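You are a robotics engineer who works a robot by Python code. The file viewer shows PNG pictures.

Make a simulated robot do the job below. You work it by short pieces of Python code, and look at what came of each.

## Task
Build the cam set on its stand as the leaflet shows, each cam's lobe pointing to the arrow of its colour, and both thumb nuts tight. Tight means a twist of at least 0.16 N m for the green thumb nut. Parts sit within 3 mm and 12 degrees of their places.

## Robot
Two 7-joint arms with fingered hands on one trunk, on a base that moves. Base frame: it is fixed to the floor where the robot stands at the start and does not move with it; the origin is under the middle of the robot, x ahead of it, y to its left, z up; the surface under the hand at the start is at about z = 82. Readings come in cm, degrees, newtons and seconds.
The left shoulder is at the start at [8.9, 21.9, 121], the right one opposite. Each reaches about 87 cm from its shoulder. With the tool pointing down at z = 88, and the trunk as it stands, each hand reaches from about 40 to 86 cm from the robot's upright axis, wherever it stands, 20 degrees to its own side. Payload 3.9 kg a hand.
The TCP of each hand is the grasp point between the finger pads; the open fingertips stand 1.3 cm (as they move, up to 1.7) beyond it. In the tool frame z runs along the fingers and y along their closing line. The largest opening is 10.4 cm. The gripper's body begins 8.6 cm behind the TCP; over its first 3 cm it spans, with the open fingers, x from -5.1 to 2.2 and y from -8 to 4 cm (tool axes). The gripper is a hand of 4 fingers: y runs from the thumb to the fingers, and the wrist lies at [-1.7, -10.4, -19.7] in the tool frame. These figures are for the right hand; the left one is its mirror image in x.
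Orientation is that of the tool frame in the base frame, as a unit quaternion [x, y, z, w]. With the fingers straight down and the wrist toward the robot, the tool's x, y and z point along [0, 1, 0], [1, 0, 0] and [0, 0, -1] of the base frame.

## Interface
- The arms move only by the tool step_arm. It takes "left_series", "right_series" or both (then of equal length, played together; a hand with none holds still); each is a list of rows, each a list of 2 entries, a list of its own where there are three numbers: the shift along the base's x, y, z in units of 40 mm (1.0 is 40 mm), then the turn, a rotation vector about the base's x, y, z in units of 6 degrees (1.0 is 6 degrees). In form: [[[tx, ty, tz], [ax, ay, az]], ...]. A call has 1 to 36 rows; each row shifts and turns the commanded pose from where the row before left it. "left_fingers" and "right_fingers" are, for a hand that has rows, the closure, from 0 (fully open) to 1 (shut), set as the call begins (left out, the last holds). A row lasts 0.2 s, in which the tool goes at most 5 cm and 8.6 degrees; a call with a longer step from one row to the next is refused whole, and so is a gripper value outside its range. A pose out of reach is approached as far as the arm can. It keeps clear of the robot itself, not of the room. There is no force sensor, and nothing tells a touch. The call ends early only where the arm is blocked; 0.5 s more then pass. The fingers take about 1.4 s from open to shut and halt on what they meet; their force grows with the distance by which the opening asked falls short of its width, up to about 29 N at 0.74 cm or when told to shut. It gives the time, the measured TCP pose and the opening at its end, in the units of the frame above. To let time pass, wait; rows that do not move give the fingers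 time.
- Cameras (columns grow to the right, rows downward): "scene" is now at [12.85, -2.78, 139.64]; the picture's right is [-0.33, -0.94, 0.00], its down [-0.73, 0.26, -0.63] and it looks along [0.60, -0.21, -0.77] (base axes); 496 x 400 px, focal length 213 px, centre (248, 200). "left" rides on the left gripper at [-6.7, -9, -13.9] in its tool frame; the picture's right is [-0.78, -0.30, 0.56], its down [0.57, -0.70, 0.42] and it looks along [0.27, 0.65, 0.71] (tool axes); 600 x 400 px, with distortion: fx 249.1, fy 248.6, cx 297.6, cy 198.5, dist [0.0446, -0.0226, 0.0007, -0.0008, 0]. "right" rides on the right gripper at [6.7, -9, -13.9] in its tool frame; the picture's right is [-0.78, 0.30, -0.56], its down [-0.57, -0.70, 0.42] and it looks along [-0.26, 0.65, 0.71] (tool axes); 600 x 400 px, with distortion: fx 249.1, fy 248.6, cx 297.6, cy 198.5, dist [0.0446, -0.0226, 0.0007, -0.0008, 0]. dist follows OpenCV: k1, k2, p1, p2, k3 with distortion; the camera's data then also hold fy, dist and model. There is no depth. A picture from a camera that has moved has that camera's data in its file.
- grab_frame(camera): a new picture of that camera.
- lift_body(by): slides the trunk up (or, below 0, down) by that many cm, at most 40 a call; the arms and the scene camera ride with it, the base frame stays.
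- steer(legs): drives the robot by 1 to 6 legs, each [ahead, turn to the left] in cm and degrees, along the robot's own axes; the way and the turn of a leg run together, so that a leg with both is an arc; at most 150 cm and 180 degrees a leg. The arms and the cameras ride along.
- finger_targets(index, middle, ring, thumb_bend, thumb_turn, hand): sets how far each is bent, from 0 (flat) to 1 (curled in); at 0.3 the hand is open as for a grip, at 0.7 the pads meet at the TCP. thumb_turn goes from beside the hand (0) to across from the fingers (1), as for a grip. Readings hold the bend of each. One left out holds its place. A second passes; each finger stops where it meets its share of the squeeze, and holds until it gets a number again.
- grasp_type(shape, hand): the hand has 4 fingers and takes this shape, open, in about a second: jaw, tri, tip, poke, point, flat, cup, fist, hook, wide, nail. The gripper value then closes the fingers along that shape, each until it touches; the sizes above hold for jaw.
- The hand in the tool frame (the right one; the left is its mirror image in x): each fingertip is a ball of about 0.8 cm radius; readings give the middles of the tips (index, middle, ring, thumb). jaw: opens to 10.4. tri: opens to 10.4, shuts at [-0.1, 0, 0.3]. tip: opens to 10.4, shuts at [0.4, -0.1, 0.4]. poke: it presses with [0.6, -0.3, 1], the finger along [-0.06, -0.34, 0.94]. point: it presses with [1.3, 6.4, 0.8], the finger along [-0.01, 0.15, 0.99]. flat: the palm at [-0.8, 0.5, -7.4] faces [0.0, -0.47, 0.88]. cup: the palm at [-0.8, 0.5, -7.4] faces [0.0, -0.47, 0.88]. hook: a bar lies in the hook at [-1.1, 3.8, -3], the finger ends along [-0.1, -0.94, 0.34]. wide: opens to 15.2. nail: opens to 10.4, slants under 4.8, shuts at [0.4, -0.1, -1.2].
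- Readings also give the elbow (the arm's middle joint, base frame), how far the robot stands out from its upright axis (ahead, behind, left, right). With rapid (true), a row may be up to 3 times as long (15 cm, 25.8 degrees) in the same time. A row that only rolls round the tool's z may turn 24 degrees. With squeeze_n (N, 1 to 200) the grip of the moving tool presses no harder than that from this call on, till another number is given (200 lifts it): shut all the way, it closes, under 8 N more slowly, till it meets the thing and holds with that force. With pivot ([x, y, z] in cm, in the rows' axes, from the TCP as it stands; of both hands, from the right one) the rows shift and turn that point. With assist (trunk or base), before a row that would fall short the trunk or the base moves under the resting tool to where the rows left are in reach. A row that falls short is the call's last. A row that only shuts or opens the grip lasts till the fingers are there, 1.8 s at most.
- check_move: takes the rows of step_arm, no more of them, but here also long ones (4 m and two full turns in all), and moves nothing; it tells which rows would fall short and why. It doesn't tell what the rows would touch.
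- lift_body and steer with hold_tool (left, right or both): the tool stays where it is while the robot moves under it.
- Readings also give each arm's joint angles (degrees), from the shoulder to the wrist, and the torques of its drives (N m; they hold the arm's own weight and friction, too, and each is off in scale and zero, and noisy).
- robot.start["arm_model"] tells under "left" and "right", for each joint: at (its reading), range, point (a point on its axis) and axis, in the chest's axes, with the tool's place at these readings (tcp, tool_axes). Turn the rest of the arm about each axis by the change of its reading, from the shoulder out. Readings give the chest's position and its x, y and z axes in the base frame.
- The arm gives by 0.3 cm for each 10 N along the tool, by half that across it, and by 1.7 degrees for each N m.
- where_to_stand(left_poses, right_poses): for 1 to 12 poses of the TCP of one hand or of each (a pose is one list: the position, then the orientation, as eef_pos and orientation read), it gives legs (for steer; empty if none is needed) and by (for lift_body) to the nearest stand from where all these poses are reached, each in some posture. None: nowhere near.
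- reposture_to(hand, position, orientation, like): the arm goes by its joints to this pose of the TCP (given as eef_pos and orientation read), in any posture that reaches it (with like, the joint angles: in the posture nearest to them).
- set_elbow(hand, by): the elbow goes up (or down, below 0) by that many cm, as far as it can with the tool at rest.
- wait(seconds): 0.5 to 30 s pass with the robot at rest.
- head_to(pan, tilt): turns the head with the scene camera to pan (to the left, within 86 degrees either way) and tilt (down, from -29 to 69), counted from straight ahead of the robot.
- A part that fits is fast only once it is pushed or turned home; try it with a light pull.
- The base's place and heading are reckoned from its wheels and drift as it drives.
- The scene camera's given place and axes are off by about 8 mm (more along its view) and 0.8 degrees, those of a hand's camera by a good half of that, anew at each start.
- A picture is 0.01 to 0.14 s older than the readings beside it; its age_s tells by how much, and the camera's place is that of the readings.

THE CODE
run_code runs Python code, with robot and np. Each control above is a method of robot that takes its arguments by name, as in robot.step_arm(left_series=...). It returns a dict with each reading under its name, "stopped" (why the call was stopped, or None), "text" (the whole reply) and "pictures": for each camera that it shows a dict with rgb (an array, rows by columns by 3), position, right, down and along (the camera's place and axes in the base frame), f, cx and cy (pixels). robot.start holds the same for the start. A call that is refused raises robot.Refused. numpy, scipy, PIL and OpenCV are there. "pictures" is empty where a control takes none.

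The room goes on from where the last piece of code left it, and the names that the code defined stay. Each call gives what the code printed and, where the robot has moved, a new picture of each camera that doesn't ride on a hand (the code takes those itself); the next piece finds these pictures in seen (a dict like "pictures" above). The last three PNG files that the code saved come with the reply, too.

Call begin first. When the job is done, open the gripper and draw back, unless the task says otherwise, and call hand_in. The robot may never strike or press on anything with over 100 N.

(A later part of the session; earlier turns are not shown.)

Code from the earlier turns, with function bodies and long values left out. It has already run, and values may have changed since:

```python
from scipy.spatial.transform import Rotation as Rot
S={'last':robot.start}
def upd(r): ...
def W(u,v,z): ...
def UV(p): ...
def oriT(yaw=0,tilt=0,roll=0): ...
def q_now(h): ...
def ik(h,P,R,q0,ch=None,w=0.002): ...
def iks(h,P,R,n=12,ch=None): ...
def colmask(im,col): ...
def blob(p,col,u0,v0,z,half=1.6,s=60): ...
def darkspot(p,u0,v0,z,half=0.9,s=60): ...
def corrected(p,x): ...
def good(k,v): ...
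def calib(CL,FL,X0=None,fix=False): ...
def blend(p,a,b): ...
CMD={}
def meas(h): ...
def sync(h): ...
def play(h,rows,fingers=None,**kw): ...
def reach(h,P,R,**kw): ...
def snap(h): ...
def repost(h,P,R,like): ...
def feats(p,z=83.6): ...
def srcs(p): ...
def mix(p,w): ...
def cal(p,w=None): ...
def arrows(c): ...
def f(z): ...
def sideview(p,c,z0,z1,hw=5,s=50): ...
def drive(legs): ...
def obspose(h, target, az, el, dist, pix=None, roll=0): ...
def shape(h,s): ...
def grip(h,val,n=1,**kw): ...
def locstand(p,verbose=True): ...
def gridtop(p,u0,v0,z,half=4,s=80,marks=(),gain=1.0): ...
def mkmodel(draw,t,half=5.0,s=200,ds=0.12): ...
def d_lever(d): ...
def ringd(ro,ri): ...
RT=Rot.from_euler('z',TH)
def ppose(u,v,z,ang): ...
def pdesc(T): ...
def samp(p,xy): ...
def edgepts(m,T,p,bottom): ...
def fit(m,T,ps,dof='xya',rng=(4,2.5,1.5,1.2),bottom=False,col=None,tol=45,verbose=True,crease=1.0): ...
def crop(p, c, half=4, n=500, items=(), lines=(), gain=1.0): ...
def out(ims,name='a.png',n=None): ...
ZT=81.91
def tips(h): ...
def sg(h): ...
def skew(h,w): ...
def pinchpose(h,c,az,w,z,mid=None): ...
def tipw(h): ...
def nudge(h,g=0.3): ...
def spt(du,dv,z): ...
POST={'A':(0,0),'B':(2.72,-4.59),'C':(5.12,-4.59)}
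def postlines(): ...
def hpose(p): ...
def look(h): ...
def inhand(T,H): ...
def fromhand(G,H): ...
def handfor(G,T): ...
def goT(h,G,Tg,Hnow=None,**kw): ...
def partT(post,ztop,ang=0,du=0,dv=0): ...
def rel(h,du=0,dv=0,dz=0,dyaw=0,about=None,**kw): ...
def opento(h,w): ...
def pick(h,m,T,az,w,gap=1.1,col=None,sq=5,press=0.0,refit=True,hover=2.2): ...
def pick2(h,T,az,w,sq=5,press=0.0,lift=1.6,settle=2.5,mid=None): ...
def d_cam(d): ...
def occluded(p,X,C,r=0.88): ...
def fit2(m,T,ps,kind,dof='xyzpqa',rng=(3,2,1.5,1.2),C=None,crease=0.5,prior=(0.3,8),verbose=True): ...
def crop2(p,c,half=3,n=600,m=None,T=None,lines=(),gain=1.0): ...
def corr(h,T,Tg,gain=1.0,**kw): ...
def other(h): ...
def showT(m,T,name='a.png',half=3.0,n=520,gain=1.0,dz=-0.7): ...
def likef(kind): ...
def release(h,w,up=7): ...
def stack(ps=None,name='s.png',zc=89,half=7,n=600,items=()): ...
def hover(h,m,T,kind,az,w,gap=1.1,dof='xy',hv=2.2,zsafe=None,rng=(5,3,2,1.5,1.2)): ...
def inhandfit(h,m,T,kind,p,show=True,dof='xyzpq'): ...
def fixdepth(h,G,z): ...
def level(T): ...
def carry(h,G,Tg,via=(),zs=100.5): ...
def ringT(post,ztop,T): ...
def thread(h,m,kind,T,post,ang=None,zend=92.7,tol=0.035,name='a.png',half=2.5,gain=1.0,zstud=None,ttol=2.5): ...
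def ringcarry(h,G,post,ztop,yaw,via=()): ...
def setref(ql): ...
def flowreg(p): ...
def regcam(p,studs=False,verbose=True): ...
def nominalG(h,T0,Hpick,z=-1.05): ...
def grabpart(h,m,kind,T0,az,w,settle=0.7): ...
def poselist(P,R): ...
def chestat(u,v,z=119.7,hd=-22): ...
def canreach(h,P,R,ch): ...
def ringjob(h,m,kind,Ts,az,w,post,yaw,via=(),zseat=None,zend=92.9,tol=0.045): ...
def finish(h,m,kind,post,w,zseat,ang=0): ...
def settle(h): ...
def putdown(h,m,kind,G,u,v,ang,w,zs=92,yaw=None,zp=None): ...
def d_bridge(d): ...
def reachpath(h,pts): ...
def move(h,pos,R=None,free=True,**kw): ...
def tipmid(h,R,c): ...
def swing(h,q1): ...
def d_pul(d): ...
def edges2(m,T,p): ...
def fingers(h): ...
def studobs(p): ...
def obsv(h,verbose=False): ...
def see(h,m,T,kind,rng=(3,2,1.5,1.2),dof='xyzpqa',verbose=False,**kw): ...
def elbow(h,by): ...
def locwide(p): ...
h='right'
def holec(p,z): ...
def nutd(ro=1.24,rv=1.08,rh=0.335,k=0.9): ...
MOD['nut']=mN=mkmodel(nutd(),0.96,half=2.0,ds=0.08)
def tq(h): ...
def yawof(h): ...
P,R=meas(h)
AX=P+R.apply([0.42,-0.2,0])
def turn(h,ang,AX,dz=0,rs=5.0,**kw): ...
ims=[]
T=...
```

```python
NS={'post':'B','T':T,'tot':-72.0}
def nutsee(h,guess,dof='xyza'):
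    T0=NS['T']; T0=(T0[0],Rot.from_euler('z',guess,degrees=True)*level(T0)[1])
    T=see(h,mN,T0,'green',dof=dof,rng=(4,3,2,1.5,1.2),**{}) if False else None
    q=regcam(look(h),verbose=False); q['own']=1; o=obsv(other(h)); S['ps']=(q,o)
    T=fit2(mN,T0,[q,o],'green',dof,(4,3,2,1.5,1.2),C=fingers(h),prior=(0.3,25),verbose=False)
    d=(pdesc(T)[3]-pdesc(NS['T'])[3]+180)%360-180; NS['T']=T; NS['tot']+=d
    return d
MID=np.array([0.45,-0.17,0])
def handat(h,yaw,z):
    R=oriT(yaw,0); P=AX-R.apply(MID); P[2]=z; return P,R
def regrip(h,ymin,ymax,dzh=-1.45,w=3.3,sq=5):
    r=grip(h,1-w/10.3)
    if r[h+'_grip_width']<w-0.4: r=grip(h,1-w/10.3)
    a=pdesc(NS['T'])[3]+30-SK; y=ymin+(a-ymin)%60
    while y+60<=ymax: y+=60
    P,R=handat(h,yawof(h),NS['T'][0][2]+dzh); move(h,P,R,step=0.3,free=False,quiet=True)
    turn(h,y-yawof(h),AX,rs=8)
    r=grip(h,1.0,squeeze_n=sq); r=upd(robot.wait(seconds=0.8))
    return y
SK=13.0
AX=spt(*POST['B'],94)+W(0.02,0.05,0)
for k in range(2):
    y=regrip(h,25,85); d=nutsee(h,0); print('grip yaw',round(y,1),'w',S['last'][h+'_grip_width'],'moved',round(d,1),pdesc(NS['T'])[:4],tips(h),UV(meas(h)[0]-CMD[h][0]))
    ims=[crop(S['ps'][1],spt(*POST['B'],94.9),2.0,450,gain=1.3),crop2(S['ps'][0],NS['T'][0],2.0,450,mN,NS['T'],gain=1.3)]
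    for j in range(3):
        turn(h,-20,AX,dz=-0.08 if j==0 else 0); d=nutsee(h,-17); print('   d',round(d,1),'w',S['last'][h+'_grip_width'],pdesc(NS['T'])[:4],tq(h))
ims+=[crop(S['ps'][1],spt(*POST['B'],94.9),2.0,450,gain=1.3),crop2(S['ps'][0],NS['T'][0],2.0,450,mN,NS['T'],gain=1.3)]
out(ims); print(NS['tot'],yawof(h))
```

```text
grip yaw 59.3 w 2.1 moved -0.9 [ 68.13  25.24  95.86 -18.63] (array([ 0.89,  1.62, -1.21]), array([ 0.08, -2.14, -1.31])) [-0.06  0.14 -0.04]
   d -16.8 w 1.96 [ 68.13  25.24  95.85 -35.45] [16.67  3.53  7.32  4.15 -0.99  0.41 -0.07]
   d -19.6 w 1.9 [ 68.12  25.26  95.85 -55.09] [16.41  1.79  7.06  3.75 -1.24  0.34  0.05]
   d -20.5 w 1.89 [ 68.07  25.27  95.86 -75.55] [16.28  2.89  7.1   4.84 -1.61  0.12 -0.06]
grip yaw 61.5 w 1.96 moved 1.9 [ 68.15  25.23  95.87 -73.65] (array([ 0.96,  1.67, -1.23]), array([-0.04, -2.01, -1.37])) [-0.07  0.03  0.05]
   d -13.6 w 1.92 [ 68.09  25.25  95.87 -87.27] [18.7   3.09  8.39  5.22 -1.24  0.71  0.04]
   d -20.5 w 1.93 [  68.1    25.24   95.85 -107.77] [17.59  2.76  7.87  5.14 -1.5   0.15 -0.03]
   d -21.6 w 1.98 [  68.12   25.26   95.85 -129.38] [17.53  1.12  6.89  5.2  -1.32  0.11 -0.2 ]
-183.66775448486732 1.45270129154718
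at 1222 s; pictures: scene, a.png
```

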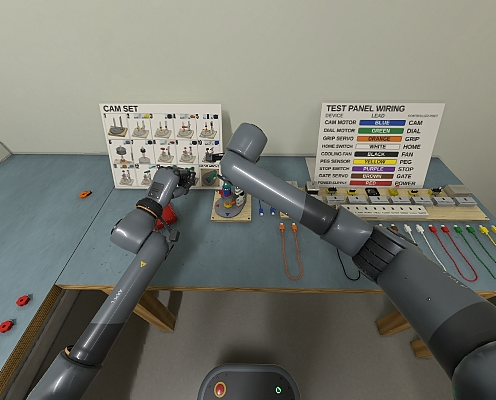

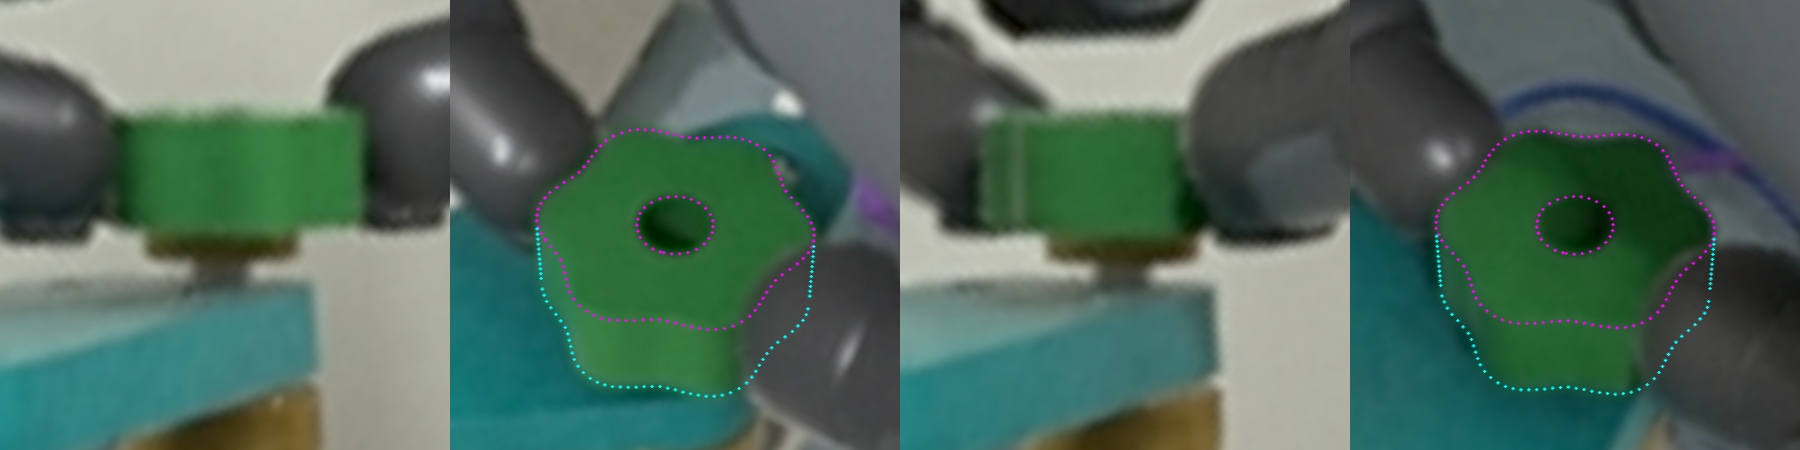

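```python
def strokes(h,n,ymin=35,ymax=85,push=0.08,sq=5,dzh=-1.45,yend=5):
    for k in range(n):
        y=regrip(h,ymin,ymax+10,dzh=dzh,sq=sq) ; d0=nutsee(h,0); ds=[]; w0=S['last'][h+'_grip_width']
        if abs(d0)>15 or not 1.3<w0<2.6: print('odd grip',d0,w0); return False
        for j in range(3):
            turn(h,-20,AX,dz=-push if j==0 else 0); d=nutsee(h,-12); ds.append(round(d,1))
            if d>-8: break
        print('yaw',round(y),'w',w0,S['last'][h+'_grip_width'],'d',round(d0,1),ds,'tot',round(NS['tot']),pdesc(NS['T'])[:3])
        if d>-8: print('RESISTS'); return False
    return True
def shownut(name='a.png'):
    out([crop(S['ps'][1],spt(*POST[NS['post']],94.9),2.0,500,gain=1.3),crop2(S['ps'][0],NS['T'][0],2.0,500,mN,NS['T'],gain=1.3)],name)
strokes(h,6,ymin=28,ymax=78); shownut()
```

```text
yaw 68 w 1.88 1.86 d -0.4 [np.float64(-18.3), np.float64(-21.2), np.float64(-20.4)] tot -244 [68.07 25.27 95.82]
yaw 67 w 2.16 2.18 d 0.2 [np.float64(-16.6), np.float64(-18.8), np.float64(-17.5)] tot -297 [68.11 25.28 95.81]
yaw 75 w 1.94 1.95 d 0.1 [np.float64(-12.2), np.float64(-19.7), np.float64(-20.1)] tot -349 [68.09 25.26 95.8 ]
yaw 83 w 1.94 1.92 d 0.3 [np.float64(-17.8), np.float64(-20.6), np.float64(-20.7)] tot -407 [68.12 25.27 95.78]
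yaw 84 w 2.09 1.98 d 0.5 [np.float64(-17.0), np.float64(-19.3), np.float64(-19.3)] tot -463 [68.11 25.27 95.76]
yaw 29 w 1.98 2.11 d -0.0 [np.float64(-17.0), np.float64(-16.0), np.float64(-18.5)] tot -514 [68.13 25.31 95.78]
at 1281 s; pictures: scene, a.png
```

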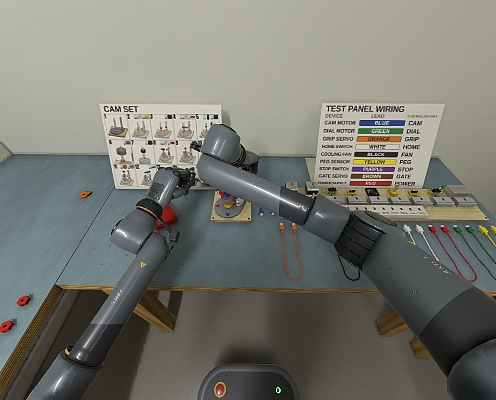

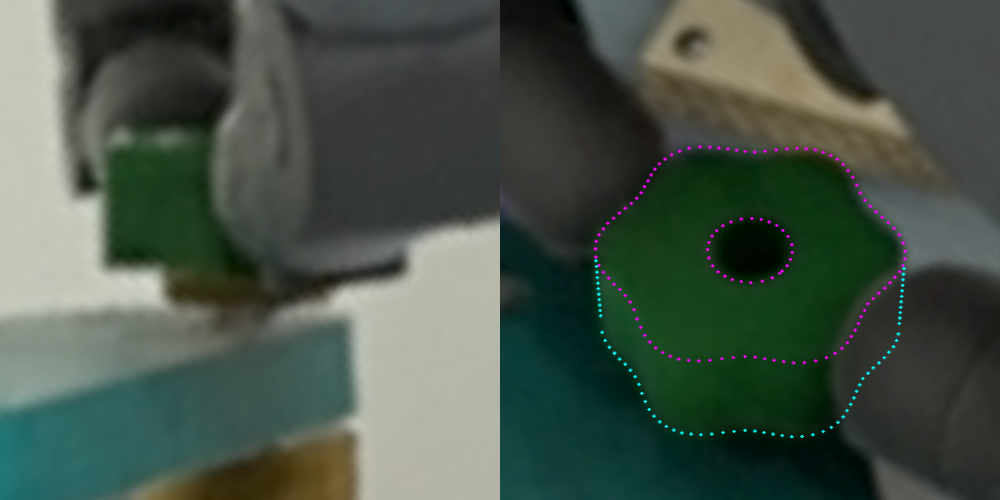

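```python
import time
def strokes(h,n,ymin=30,yend=-6,push=0.03,sq=5,dzh=-1.45):
    for k in range(n):
        y=regrip(h,ymin,ymin+59,dzh=dzh,sq=sq) ; d0=nutsee(h,0); ds=[]; w0=S['last'][h+'_grip_width']
        if abs(d0)>15 or not 1.3<w0<2.6: print('odd grip',d0,w0); return False
        m=int(np.ceil((y-yend)/22)); a=(yend-y)/m
        for j in range(m):
            turn(h,a,AX,dz=-push if j==0 else 0); d=nutsee(h,0.6*a); ds.append(int(round(d)))
            if d>0.4*a: break
        print('yaw',round(y),'w',w0,S['last'][h+'_grip_width'],'d',round(d0,1),'of',round(a),ds,'tot',round(NS['tot']),pdesc(NS['T'])[:3])
        if d>0.4*a: print('RESISTS'); return False
    return True
t0=time.time(); strokes(h,10); shownut(); print(time.time()-t0)
```

```text
yaw 37 w 1.98 1.95 d 1.8 of -22 [-14, -21] tot -547 [68.12 25.27 95.75]
yaw 64 w 1.95 1.92 d -0.7 of -17 [-14, -17, -19, -16] tot -614 [68.12 25.28 95.74]
yaw 57 w 1.91 1.9 d -0.8 of -21 [-20, -20, -21] tot -677 [68.13 25.26 95.71]
yaw 54 w 1.9 1.97 d -0.1 of -20 [-15, -18, -16] tot -726 [68.15 25.27 95.69]
yaw 65 w 1.79 1.85 d -2.7 of -18 [-12, -17, -19, -16] tot -794 [68.13 25.27 95.68]
yaw 58 w 2.05 1.95 d -0.7 of -21 [-20, -21, -22] tot -857 [68.13 25.26 95.67]
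yaw 54 w 1.91 1.94 d 1.2 of -20 [-14, -20, -20] tot -911 [68.14 25.28 95.64]
yaw 60 w 1.98 1.85 d -0.7 of -17 [-11, -17, -17, -14] tot -970 [68.13 25.27 95.64]
yaw 61 w 2.06 1.94 d -2.1 of -17 [-14, -19, -17, -16] tot -1038 [68.14 25.26 95.59]
yaw 53 w 1.94 1.9 d 0.9 of -20 [-14, -19, -16] tot -1087 [68.15 25.26 95.59]
220.35936522483826
at 1386 s; pictures: scene, a.png
```

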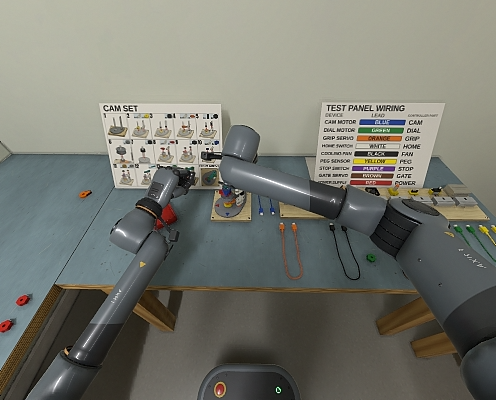

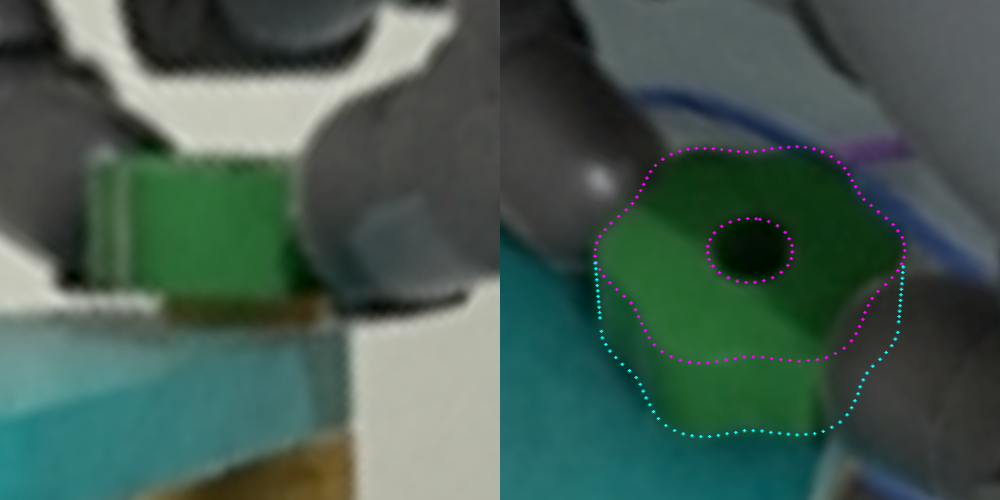

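```python
strokes(h,10); shownut()
```

```text
yaw 65 w 1.77 1.92 d -2.7 of -18 [-12, -18, -16, -18] tot -1154 [68.15 25.26 95.56]
yaw 57 w 2.02 1.93 d -1.0 of -21 [-20, -21, -22] tot -1218 [68.14 25.23 95.54]
yaw 53 w 2.02 1.93 d 0.1 of -20 [-13, -17, -18] tot -1267 [68.17 25.25 95.52]
yaw 64 w 1.86 1.77 d -0.9 of -18 [-11, -18, -16, -15] tot -1327 [68.13 25.28 95.55]
yaw 64 w 1.93 1.9 d -1.0 of -17 [-1] tot -1329 [68.18 25.24 95.51]
RESISTS
at 1439 s; pictures: scene, a.png
```

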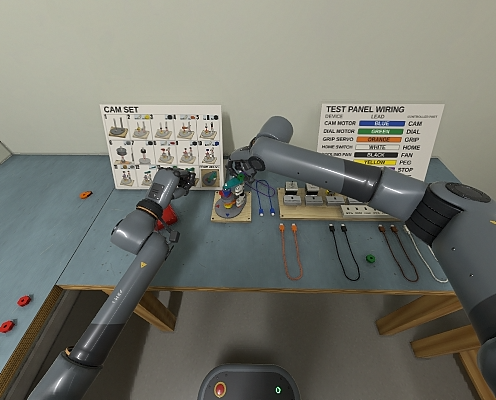

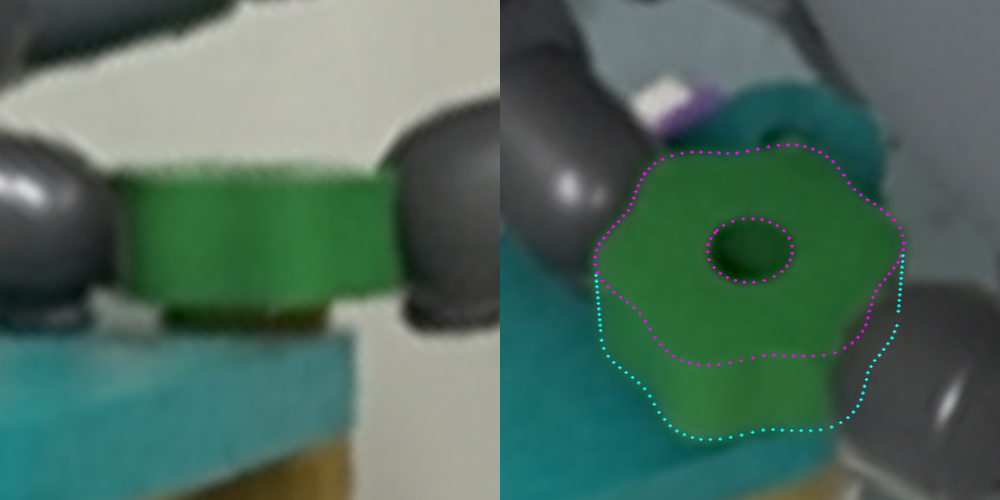

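```python
TB_snug=NS['T']; print(pdesc(TB_snug))
r=grip(h,1-3.4/10.3); print(r['right_grip_width'])
rel(h,dz=6,step=1.5,free=True)
print(UV(S['last']['right_elbow']),q_now(h))
```

```text
[ 68.18  25.24  95.51 164.91   0.     0.  ]
3.39
right at [68.54 25.01 99.98] err [-0.   -0.1  -0.09] rot [-0.3 -0.3 -0.1] w 3.4 q [ 72  38 -63  89  68 -59  19] elb [ 39  -9 117]
[ 38.94  -9.47 116.57] [ 71.7  38.1 -63.   88.7  68.1 -58.6  19.1]
at 1442 s; pictures: scene
```

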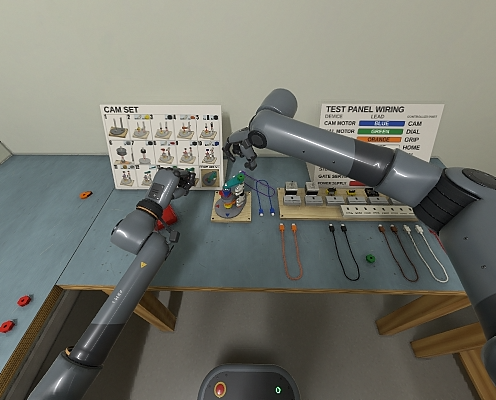

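```python
elbow(h,-9)
P,R=W(58,8,100),oriT(10,0)
print(reach(h,P,R)); move(h,P,R,step=2.5)
P,R=W(48,-13.4,92),oriT(-15,0)
print(reach(h,P,R)); move(h,P,R,step=2.5)
p1=look(h); p1['own']=1
out([gridtop(p1,47.2,-13,ZT+1.25,6,60,gain=1.3)])
```

```text
elbow [ 38.  -5. 109.] [ 58.  24. -41.  86.  52. -74.  10.] err [ 0.02  0.07 -0.09]
True
right at [57.92  8.16 99.96] err [-0.08  0.16 -0.04] rot [ 0.3 -0.1 -0.2] w 3.4 q [ 30  44 -29 126  33 -91  45] elb [ 27 -18 103]
True
right at [ 47.92 -13.39  91.99] err [-0.08  0.01 -0.01] rot [0.2 0.1 0.1] w 3.4 q [-17  52   0 137  26 -78  46] elb [  6 -23 102]
at 1448 s; pictures: scene, a.png
```

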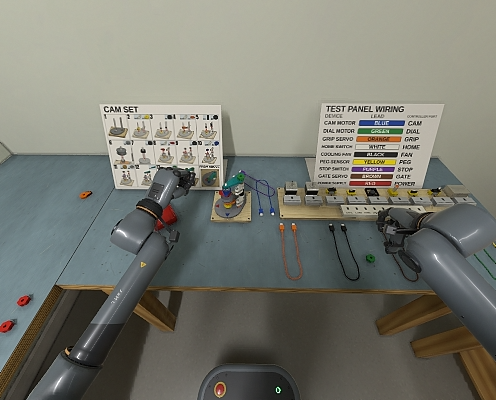

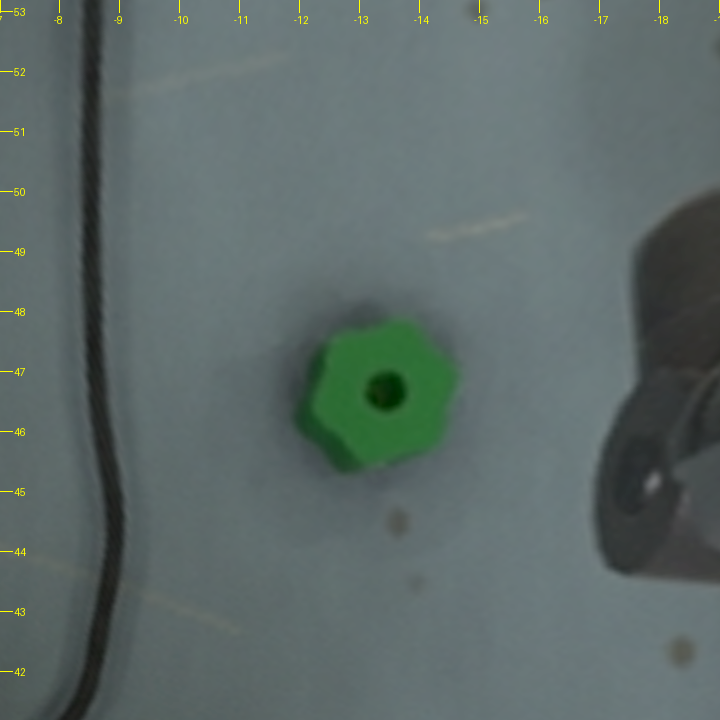

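```python
T=fit2(mN,ppose(46.68,-13.42,ZT+1.25,-18),[p1],'green','xya',(4,3,2,1.5,1.2),prior=(1,20))
az=pdesc(T)[3]+30; print(az)
T=hover(h,mN,T,'green',az,2.2,gap=1.3,dof='xya',zsafe=89)
TN=T
```

```text
fit [ 46.68 -13.43  83.16 -16.     0.     0.  ] n [168] med 0.09
14.004955085598967
right at [ 46.67 -13.86  83.79] err [-0.07  0.04  0.04] rot [-0.1 -0.  -0. ] w 3.59 q [-24  50  -2 130  28 -59  28] elb [  2 -22 102]
fit [ 46.63 -13.45  83.16 -15.4    0.     0.  ] n [162] med 0.06
at 1453 s; pictures: scene, a.png
```

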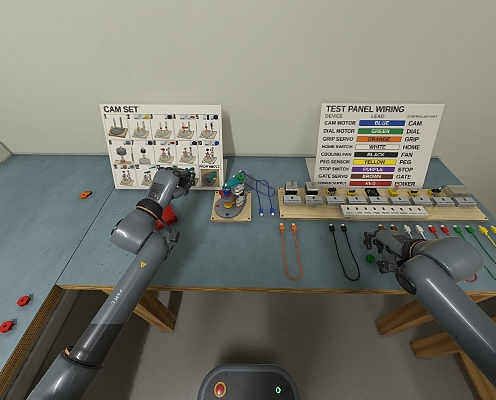

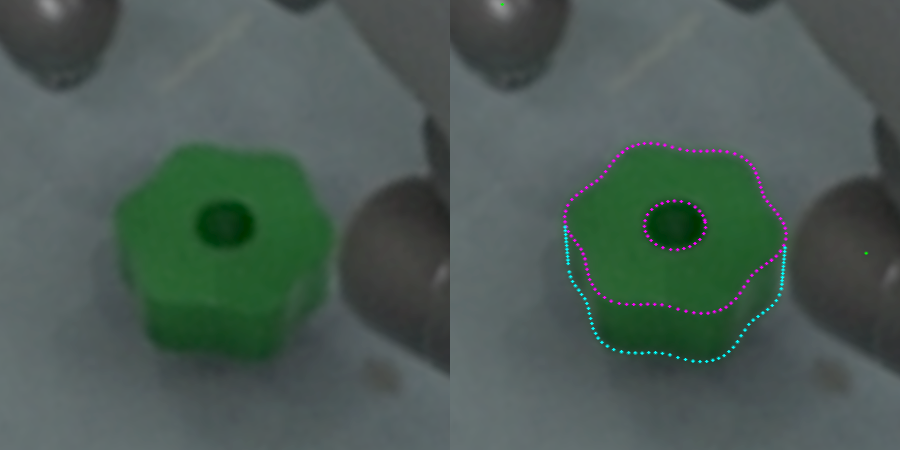

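```python
az=pdesc(TN)[3]+30
T,p=pick2(h,TN,az,2.2,settle=1.0,press=-0.05)
p['own']=1
T=fit2(mN,T,[p],'green','xyzpqa',(5,3,2,1.5,1.2),C=fingers(h),prior=(0.3,8))
out([crop2(p,T[0],2.5,500,gain=1.4),crop2(p,T[0],2.5,500,mN,T,gain=1.4)])
G=inhand(T,hpose(p)); print(G[0], pdesc(T))
```

```text
right at [ 46.74 -13.8   81.53] err [ 0.04  0.12 -0.07] rot [-0.1 -0.2 -0.1] w 3.57 q [-24  48  -5 127  26 -56  27] elb [  2 -21 102]
closed 1.99 (array([ 0.96,  1.5 , -1.28]), array([ 0.06, -2.06, -1.45]))
lifted 1.92
settled 1.92 (array([ 0.9 ,  1.58, -1.28]), array([-0.05, -1.92, -1.33]))
fit [ 46.61 -13.48  84.77 -15.51   0.69   0.16] n [141] med 0.11
[ 0.36 -0.1  -1.57] [ 46.61 -13.48  84.77 -15.51   0.69   0.16]
at 1458 s; pictures: scene, a.png
```

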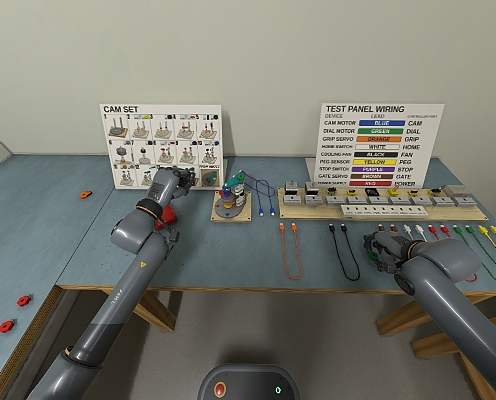

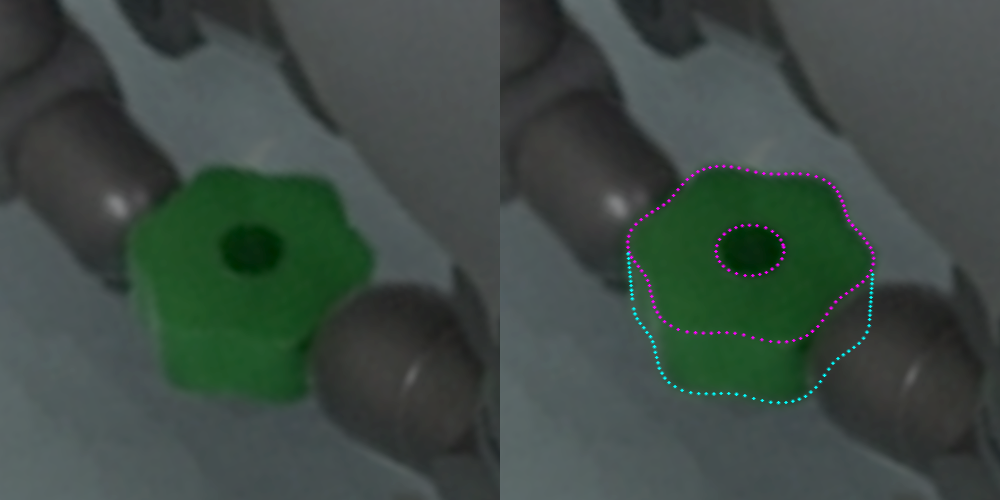

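```python
P,R=CMD[h]
for Pv,Rv in [(W(48,-13,92),R),(W(54,-3,98),oriT(5,0)),(W(58,15,100.5),oriT(25,0))]:
    assert reach(h,Pv,Rv,step=2.5); move(h,Pv,Rv,step=2.5,quiet=True)
Tg=(spt(*POST['A'],97.1),level((0,oriT(72,0)*G[1]))[1])
T=carry(h,G,Tg,zs=101)
T=see(h,mN,T,'green',rng=(5,3,2,1.5,1.2),verbose=True)
for i in range(3):
    Tg=ringT('A',96.45,T); corr(h,T,Tg); T=see(h,mN,Tg,'green',verbose=True)
    e=UV(T[0]-Tg[0]); print(e)
    if np.hypot(*e[:2])<0.04 and abs(e[2])<0.1: break
showT(mN,T,half=2.0,n=600,gain=1.3,dz=-1)
print(q_now(h),UV(S['last']['right_elbow']))
```

```text
right at [65.75 29.97 95.58] err [0.03 0.1  0.06] rot [0.  0.  0.1] w 1.91 q [ 60  21 -44  79  68 -70 -18] elb [ 38  -3 109]
reg right 1 [] [ 0.04  0.03  0.01 -0.02  0.03 -0.01] res 0.4
reg left 1 [] [ 0.06 -0.04 -0.02  0.01  0.03 -0.03] res 0.6
fit [65.39 29.86 97.18 53.02 -1.16  0.58] n [143, 75] med 0.12
reg right 1 [] [ 0.03  0.03  0.   -0.01  0.02 -0.01] res 0.3
reg left 1 [] [ 0.06 -0.04 -0.02  0.01  0.03 -0.03] res 0.6
fit [65.24 29.77 96.51 54.08  0.5   0.2 ] n [140, 75] med 0.13
[-0.1  -0.09  0.06]
reg right 1 [] [ 0.04  0.01  0.01 -0.01  0.03 -0.01] res 0.4
reg left 1 [] [ 0.06 -0.04 -0.02  0.01  0.03 -0.03] res 0.6
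fit [65.31 29.87 96.44 53.61  0.75 -0.01] n [141, 78] med 0.09
[-0.03  0.01 -0.01]
[ 59.1  20.2 -43.9  78.   68.5 -69.3 -18.2] [ 37.66  -3.37 108.16]
at 1468 s; pictures: scene, a.png
```

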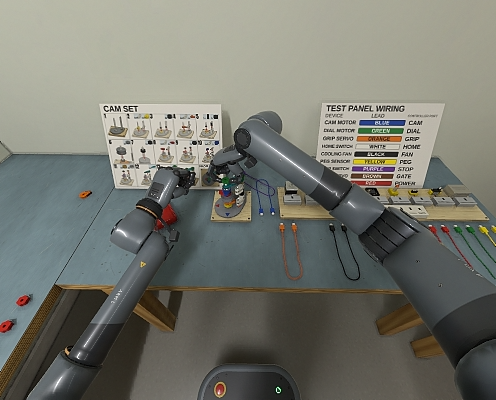

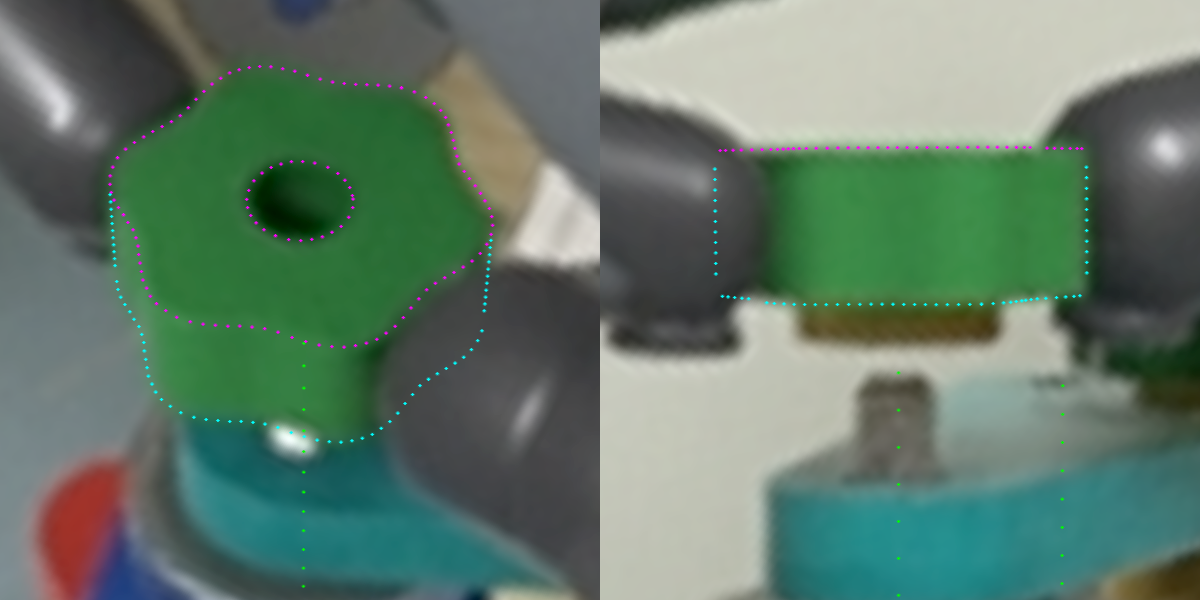

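```python
ims=[]
for dz in (-0.3,-0.2,-0.12,-0.1):
    rel(h,dz=dz,step=0.1,quiet=True)
    T=see(h,mN,(np.r_[T[0][:2],max(T[0][2]+dz,95.87)],T[1]),'green'); print('   hand z',meas(h)[0][2],CMD[h][0][2],'G',inhand(T,meas(h))[0],tq(h))
    ims.append(crop(S['ps'][1],spt(*POST['A'],94.9),2.0,450,gain=1.3))
    if meas(h)[0][2]-CMD[h][0][2]>0.17 or abs(pdesc(T)[4:]).max()>5: break
out(ims)
```

```text
fit [65.34 29.87 96.06 53.45  0.04  0.89] n [141, 76] med 0.12
   hand z 94.42808596941464 94.44896576169103 G [ 0.36 -0.18 -1.63] [18.66  2.45  8.37  4.32 -0.85  0.84 -0.04]
fit [65.34 29.87 96.06 52.89 -0.18  0.65] n [145, 78] med 0.12
   hand z 94.37883022937467 94.24896576169104 G [ 0.36 -0.17 -1.68] [17.53  1.94  7.11  4.54 -0.74  0.62  0.  ]
fit [65.33 29.87 96.07 53.5  -0.1   0.39] n [148, 80] med 0.12
   hand z 94.31286160856641 94.12896576169103 G [ 0.36 -0.15 -1.75] [17.49  2.38  6.67  4.   -0.63  0.34 -0.09]
at 1470 s; pictures: scene, a.png
```

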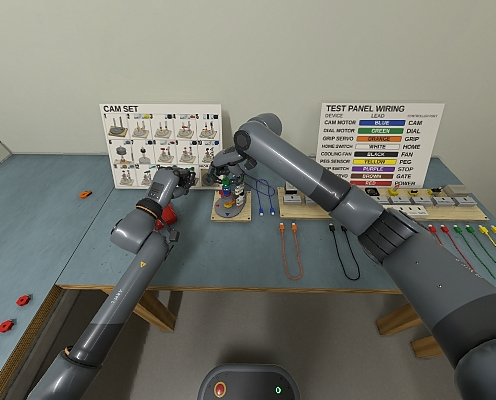

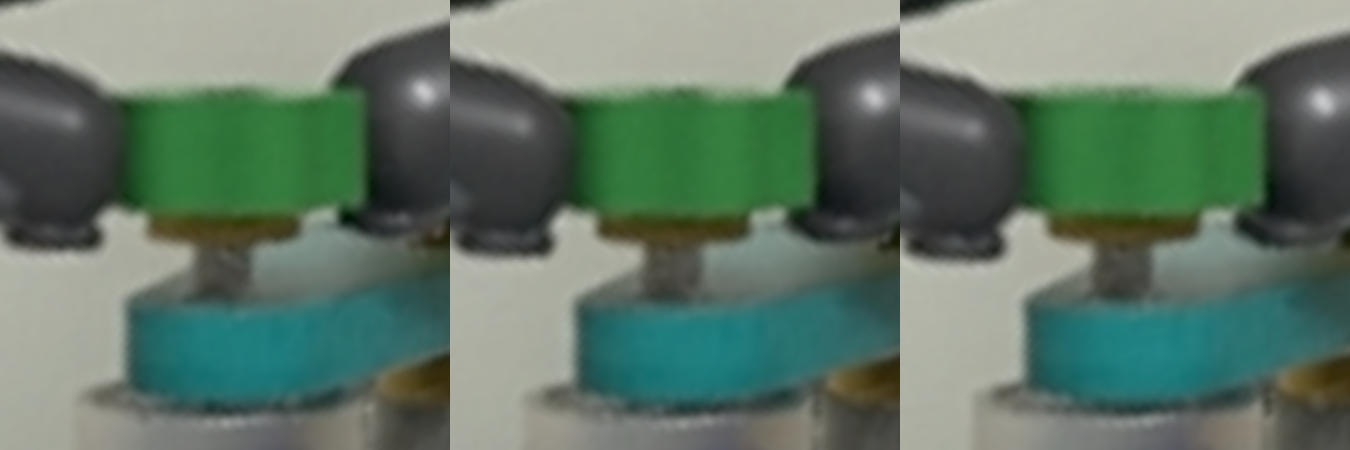

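```python
P,R=meas(h); AX=P+R.apply([0.42,-0.17,0]); print(UV(AX),yawof(h))
NS={'post':'A','T':T,'tot':0.0}
ims=[]
for i in range(3):
    turn(h,-23,AX); d=nutsee(h,-18,'xyzpqa'); print(round(d,1),pdesc(NS['T']),'hand z',meas(h)[0][2],CMD[h][0][2],S['last'][h+'_grip_width'])
    ims.append(crop(S['ps'][1],spt(*POST['A'],94.9),2.0,450,gain=1.3))
ims.append(crop(S['ps'][1],spt(*POST['A'],92),5.0,450,gain=1.3))
out(ims)
```

```text
[65.25 29.91 94.32] 72.01134091621435
-23.0 [65.33 29.88 96.06 30.46 -0.44  0.08] hand z 94.25938405506818 94.12896576169103 1.91
-23.5 [65.29 29.88 96.08  6.98 -0.23  0.51] hand z 94.36744793603211 94.12896576169103 1.9
-23.5 [ 65.31  29.89  96.06 -16.55  -0.81   0.15] hand z 94.25849712874509 94.12896576169103 1.9
at 1475 s; pictures: scene, a.png
```

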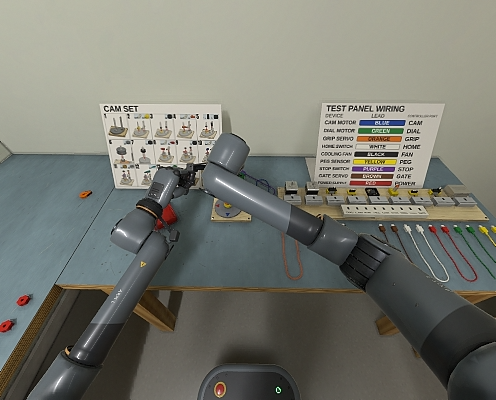

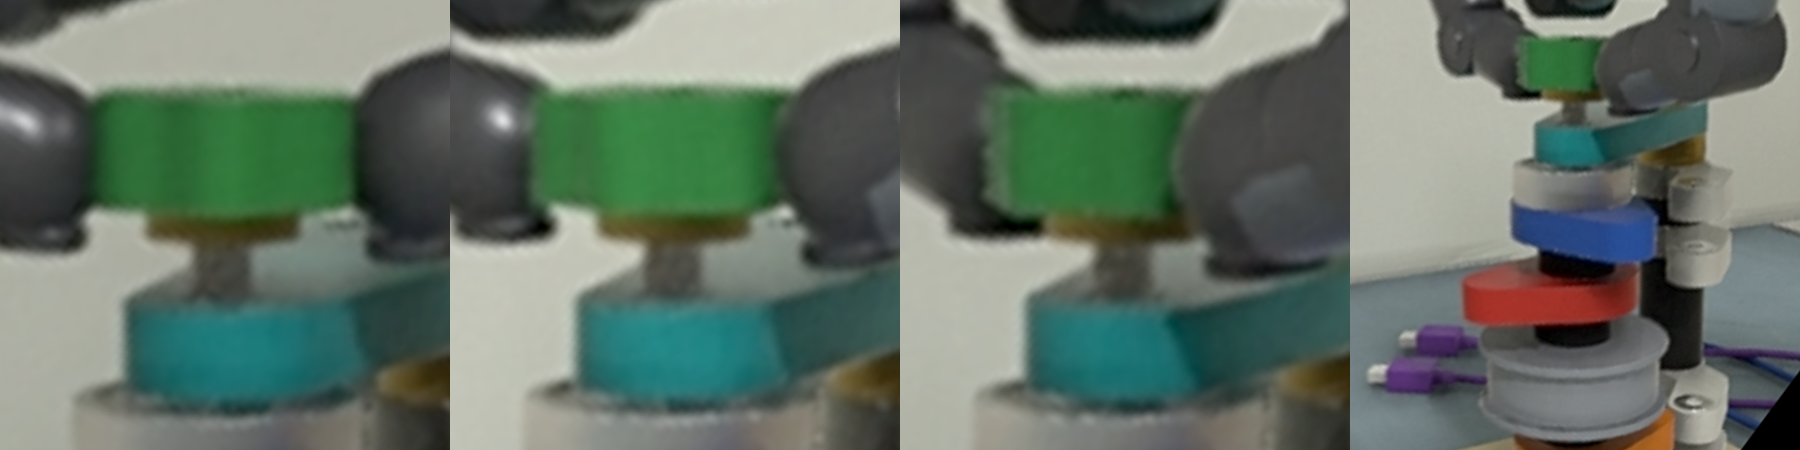

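```python
ims=[]
for dz in (0.25,0.2):
    rel(h,dz=dz,step=0.1,quiet=True); d=nutsee(h,0,'xyzpqa'); print(round(d,1),pdesc(NS['T']),'hand z',meas(h)[0][2],CMD[h][0][2],S['last'][h+'_grip_width'],tq(h))
    ims.append(crop(S['ps'][1],spt(*POST['A'],94.9),2.0,450,gain=1.3))
out(ims)
```

```text
-0.7 [ 65.34  29.9   96.06 -17.29  -0.8   -0.05] hand z 94.3249921516084 94.37896576169102 1.94 [16.77  1.61  7.08  4.76 -1.61 -0.11 -0.14]
0.7 [ 65.34  29.88  96.04 -16.6   -0.64   0.03] hand z 94.3343311431243 94.57896576169101 1.87 [17.11  1.87  7.65  5.68 -1.75 -0.15 -0.07]
at 1476 s; pictures: scene, a.png
```

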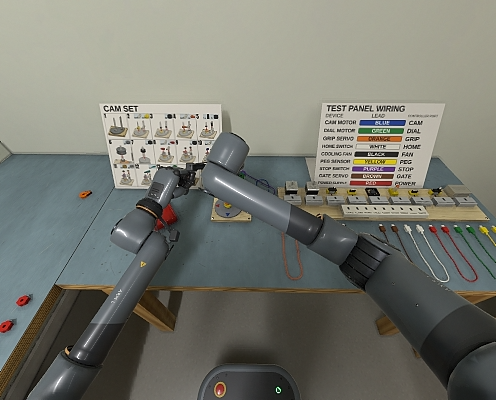

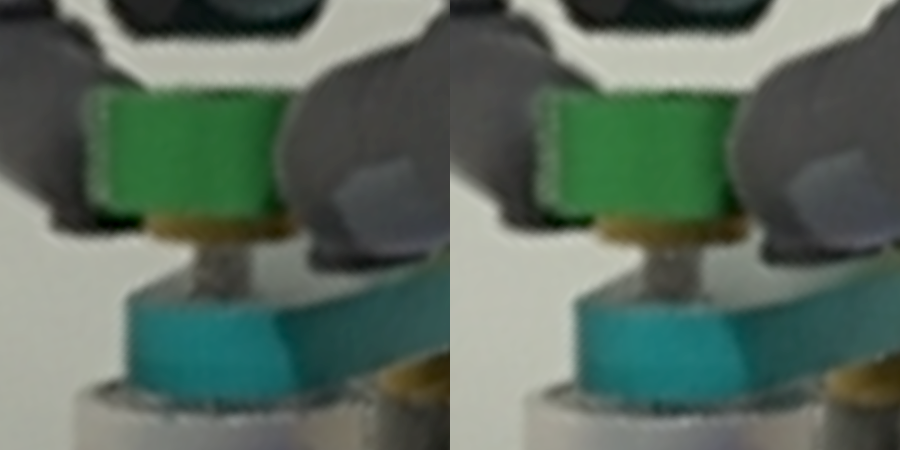

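```python
rel(h,dz=-0.28,step=0.1,quiet=True)
AX=spt(*POST['A'],94)+W(-0.03,0.05,0)
NS['T']=(NS['T'][0],level(NS['T'])[1])
strokes(h,12,ymin=32,yend=2,dzh=-1.55); shownut(); print(q_now(h),UV(S['last']['right_elbow']))
```

```text
yaw 60 w 1.97 1.94 d -0.1 of -19 [-14, -17, -18] tot -120 [65.33 29.88 96.05]
yaw 70 w 1.84 1.84 d -1.1 of -17 [-13, -17, -18, -18] tot -187 [65.31 29.9  96.03]
yaw 63 w 2.0 1.92 d -0.2 of -20 [-19, -21, -21] tot -248 [65.34 29.89 96.01]
yaw 62 w 1.97 1.96 d 1.4 of -20 [-16, -18, -19] tot -300 [65.33 29.89 95.99]
yaw 70 w 1.92 1.86 d -0.6 of -17 [-13, -17, -20, -15] tot -365 [65.34 29.89 95.99]
yaw 66 w 2.01 2.08 d -0.5 of -21 [-20, -23, -18] tot -426 [65.3 29.9 96. ]
yaw 65 w 2.0 1.95 d 0.3 of -21 [-16, -19, -19] tot -479 [65.3  29.91 95.98]
yaw 72 w 2.03 1.94 d -0.4 of -17 [-14, -18, -17, -16] tot -544 [65.31 29.9  95.96]
yaw 66 w 2.09 2.14 d -0.5 of -21 [-18, -20, -16] tot -599 [65.31 29.9  95.94]
yaw 71 w 2.0 2.01 d -0.8 of -17 [-12, -15, -15, -15] tot -656 [65.36 29.89 95.9 ]
yaw 74 w 1.9 1.89 d -1.8 of -18 [-14, -18, -18, -18] tot -726 [65.32 29.9  95.88]
yaw 64 w 2.05 2.01 d -0.2 of -21 [-18, -22, -23] tot -790 [65.35 29.89 95.88]
[ 58.2  17.5 -58.2  87.   24.6 -84.7  68.2] [ 37.14  -1.96 106.64]
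at 1605 s; pictures: scene, a.png
```

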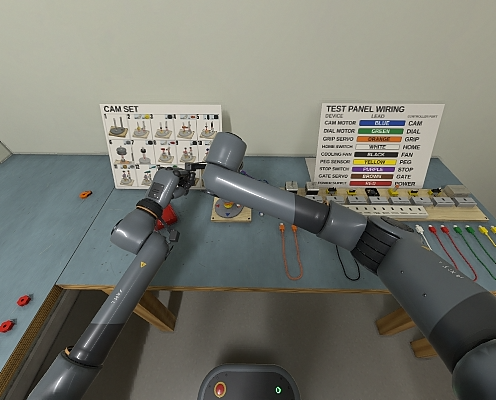

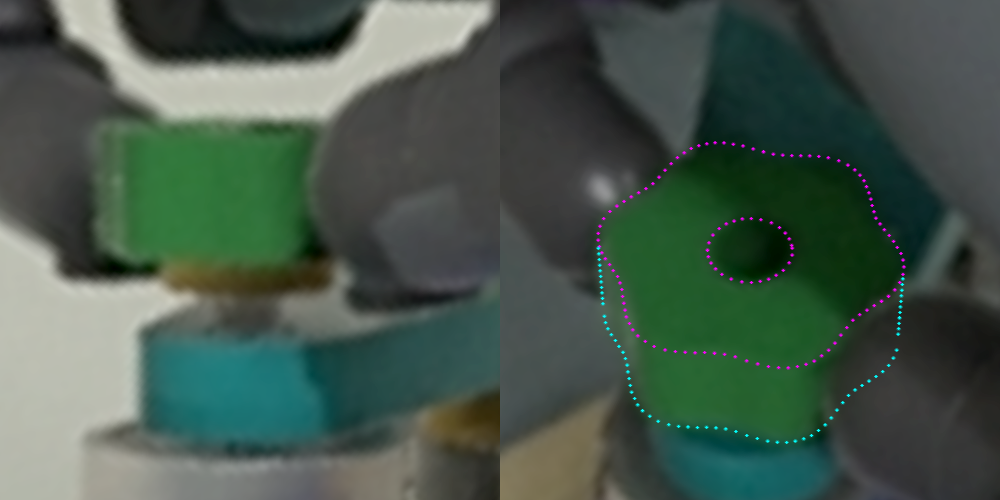

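```python
strokes(h,13,ymin=32,yend=2,dzh=-1.5); shownut(); print(q_now(h),UV(S['last']['right_elbow']))
```

```text
yaw 60 w 2.04 1.95 d 2.0 of -19 [-15, -18, -17] tot -838 [65.34 29.9  95.86]
yaw 73 w 1.99 2.0 d -2.4 of -18 [-12, -21, -18, -16] tot -906 [65.34 29.89 95.85]
yaw 64 w 2.13 2.11 d 0.3 of -21 [-17, -18, -9] tot -950 [65.34 29.89 95.82]
yaw 81 w 1.85 1.85 d 0.8 of -20 [-13, -20, -22, -19] tot -1022 [65.35 29.89 95.78]
yaw 68 w 1.88 1.84 d 1.8 of -17 [-13, -17, -19, -16] tot -1085 [65.34 29.9  95.79]
yaw 65 w 2.12 2.09 d -0.5 of -21 [-19, -18, -7] tot -1130 [65.33 29.91 95.79]
RESISTS
[ 62.6  21.3 -63.9  88.2  30.1 -82.2  72.9] [ 38.12  -2.91 108.92]
at 1671 s; pictures: scene, a.png
```

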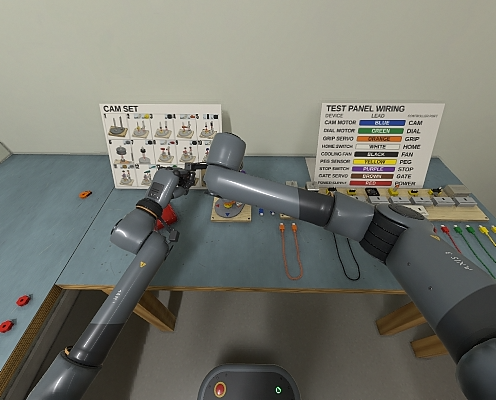

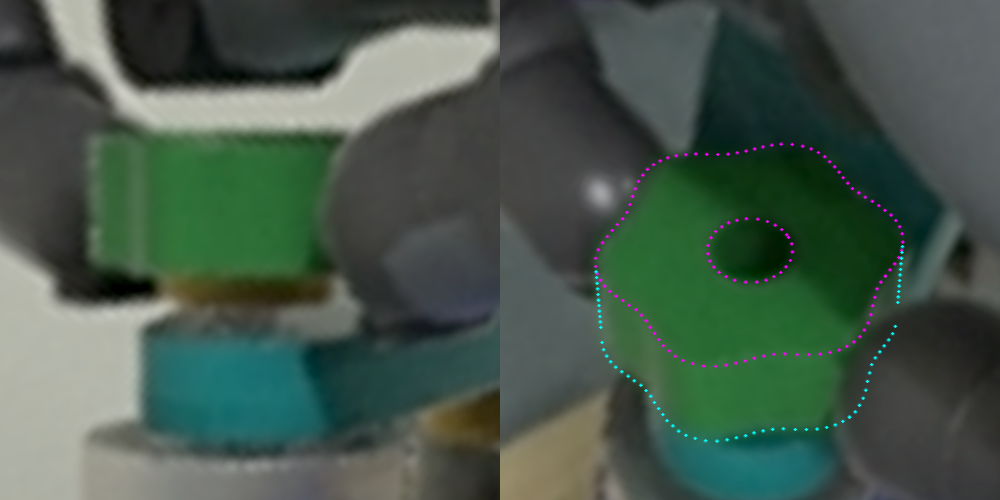

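```python
strokes(h,12,ymin=32,yend=2,dzh=-1.5,sq=7); shownut(); print(q_now(h),UV(S['last']['right_elbow']))
```

```text
yaw 80 w 1.97 1.95 d -4.4 of -20 [-12, -19, -19, -18] tot -1202 [65.35 29.89 95.75]
yaw 69 w 1.87 1.79 d 0.4 of -17 [-14, -17, -17, -16] tot -1265 [65.36 29.89 95.73]
yaw 66 w 1.89 1.83 d -1.4 of -21 [-21, -21, -20] tot -1329 [65.32 29.9  95.74]
yaw 62 w 1.94 1.89 d 0.3 of -20 [-15, -19, -19] tot -1381 [65.36 29.89 95.69]
yaw 69 w 1.81 1.93 d -0.3 of -17 [-13, -19, -14, -16] tot -1443 [65.39 29.89 95.66]
yaw 67 w 2.05 1.96 d -1.1 of -22 [-22, -21, -21] tot -1509 [65.35 29.89 95.66]
yaw 61 w 2.18 2.01 d -1.7 of -20 [-11, -20, -17] tot -1559 [65.37 29.88 95.65]
yaw 71 w 1.85 1.88 d -0.5 of -17 [-14, -17, -18, -16] tot -1625 [65.35 29.9  95.63]
yaw 66 w 2.02 2.03 d -1.9 of -21 [-21, -22, -19] tot -1688 [65.35 29.89 95.61]
yaw 62 w 2.07 2.05 d 2.0 of -20 [-16, -20, -19] tot -1741 [65.34 29.89 95.59]
right at [65.45 29.36 93.65] err [-0.05 -0.1  -0.44] rot [-0.  -0.   0.2] w 3.41 q [ 70  26 -74  90  38 -77  80] elb [ 40  -4 113]
yaw 69 w 2.16 1.81 d 4.6 of -17 [-10, -20, -16, -17] tot -1799 [65.37 29.88 95.56]
yaw 72 w 2.11 2.12 d 0.6 of -17 [-6] tot -1804 [65.34 29.87 95.58]
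RESISTS
[ 75.1  34.9 -75.6  87.7  71.3 -47.5  18.3] [ 39.57  -7.56 116.74]
at 1809 s; pictures: scene, a.png
```

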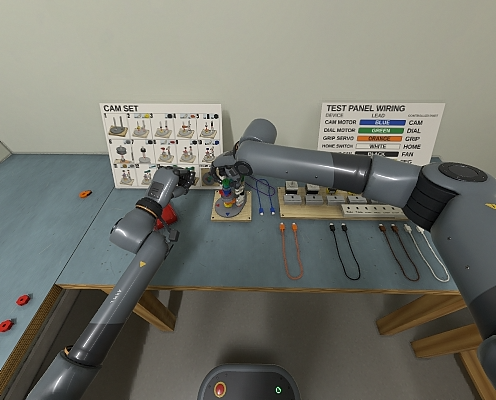

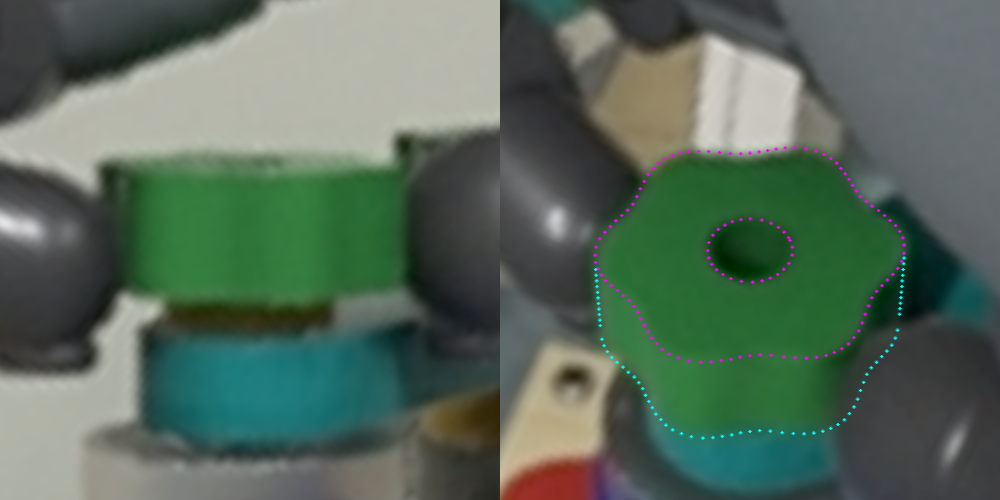

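```python
print(UV(meas(h)[0]),UV(CMD[h][0]),S['last']['chest position'])
r=grip(h,1-3.4/10.3); print(r['right_grip_width'])
rel(h,dz=2.5,step=0.8)
elbow(h,-9)
print(UV(meas(h)[0]),UV(CMD[h][0]),S['last']['chest position'], UV(meas('left')[0]))
d=nutsee(h,0); print(d,pdesc(NS['T'])); 
out([crop(S['ps'][1],spt(1.3,-2.2,94.5),4.5,700,gain=1.3),crop(S['ps'][0],spt(1.3,-2.2,94.5),4.5,700,gain=1.3)])
```

```text
[65.5  29.87 93.65] [65.77 29.78 94.03] [10.73, 19.32, 119.75]
3.42
right at [65.69 29.62 96.18] err [-0.09 -0.16 -0.35] rot [-0.1  0.2 -0.3] w 3.41 q [ 77  36 -74  89  73 -50  18] elb [ 40  -8 118]
elbow [ 38.  -5. 109.] [ 59.  24. -50.  86.  56. -67.   8.] err [-0.1  -0.11 -0.39]
[65.68 29.68 96.14] [65.73 29.73 96.34] [10.77, 19.3, 119.96] [64.39 40.59 98.12]
0.5458203161949768 [65.34 29.86 95.56 49.62 -0.   -0.  ]
at 1813 s; pictures: scene, a.png
```

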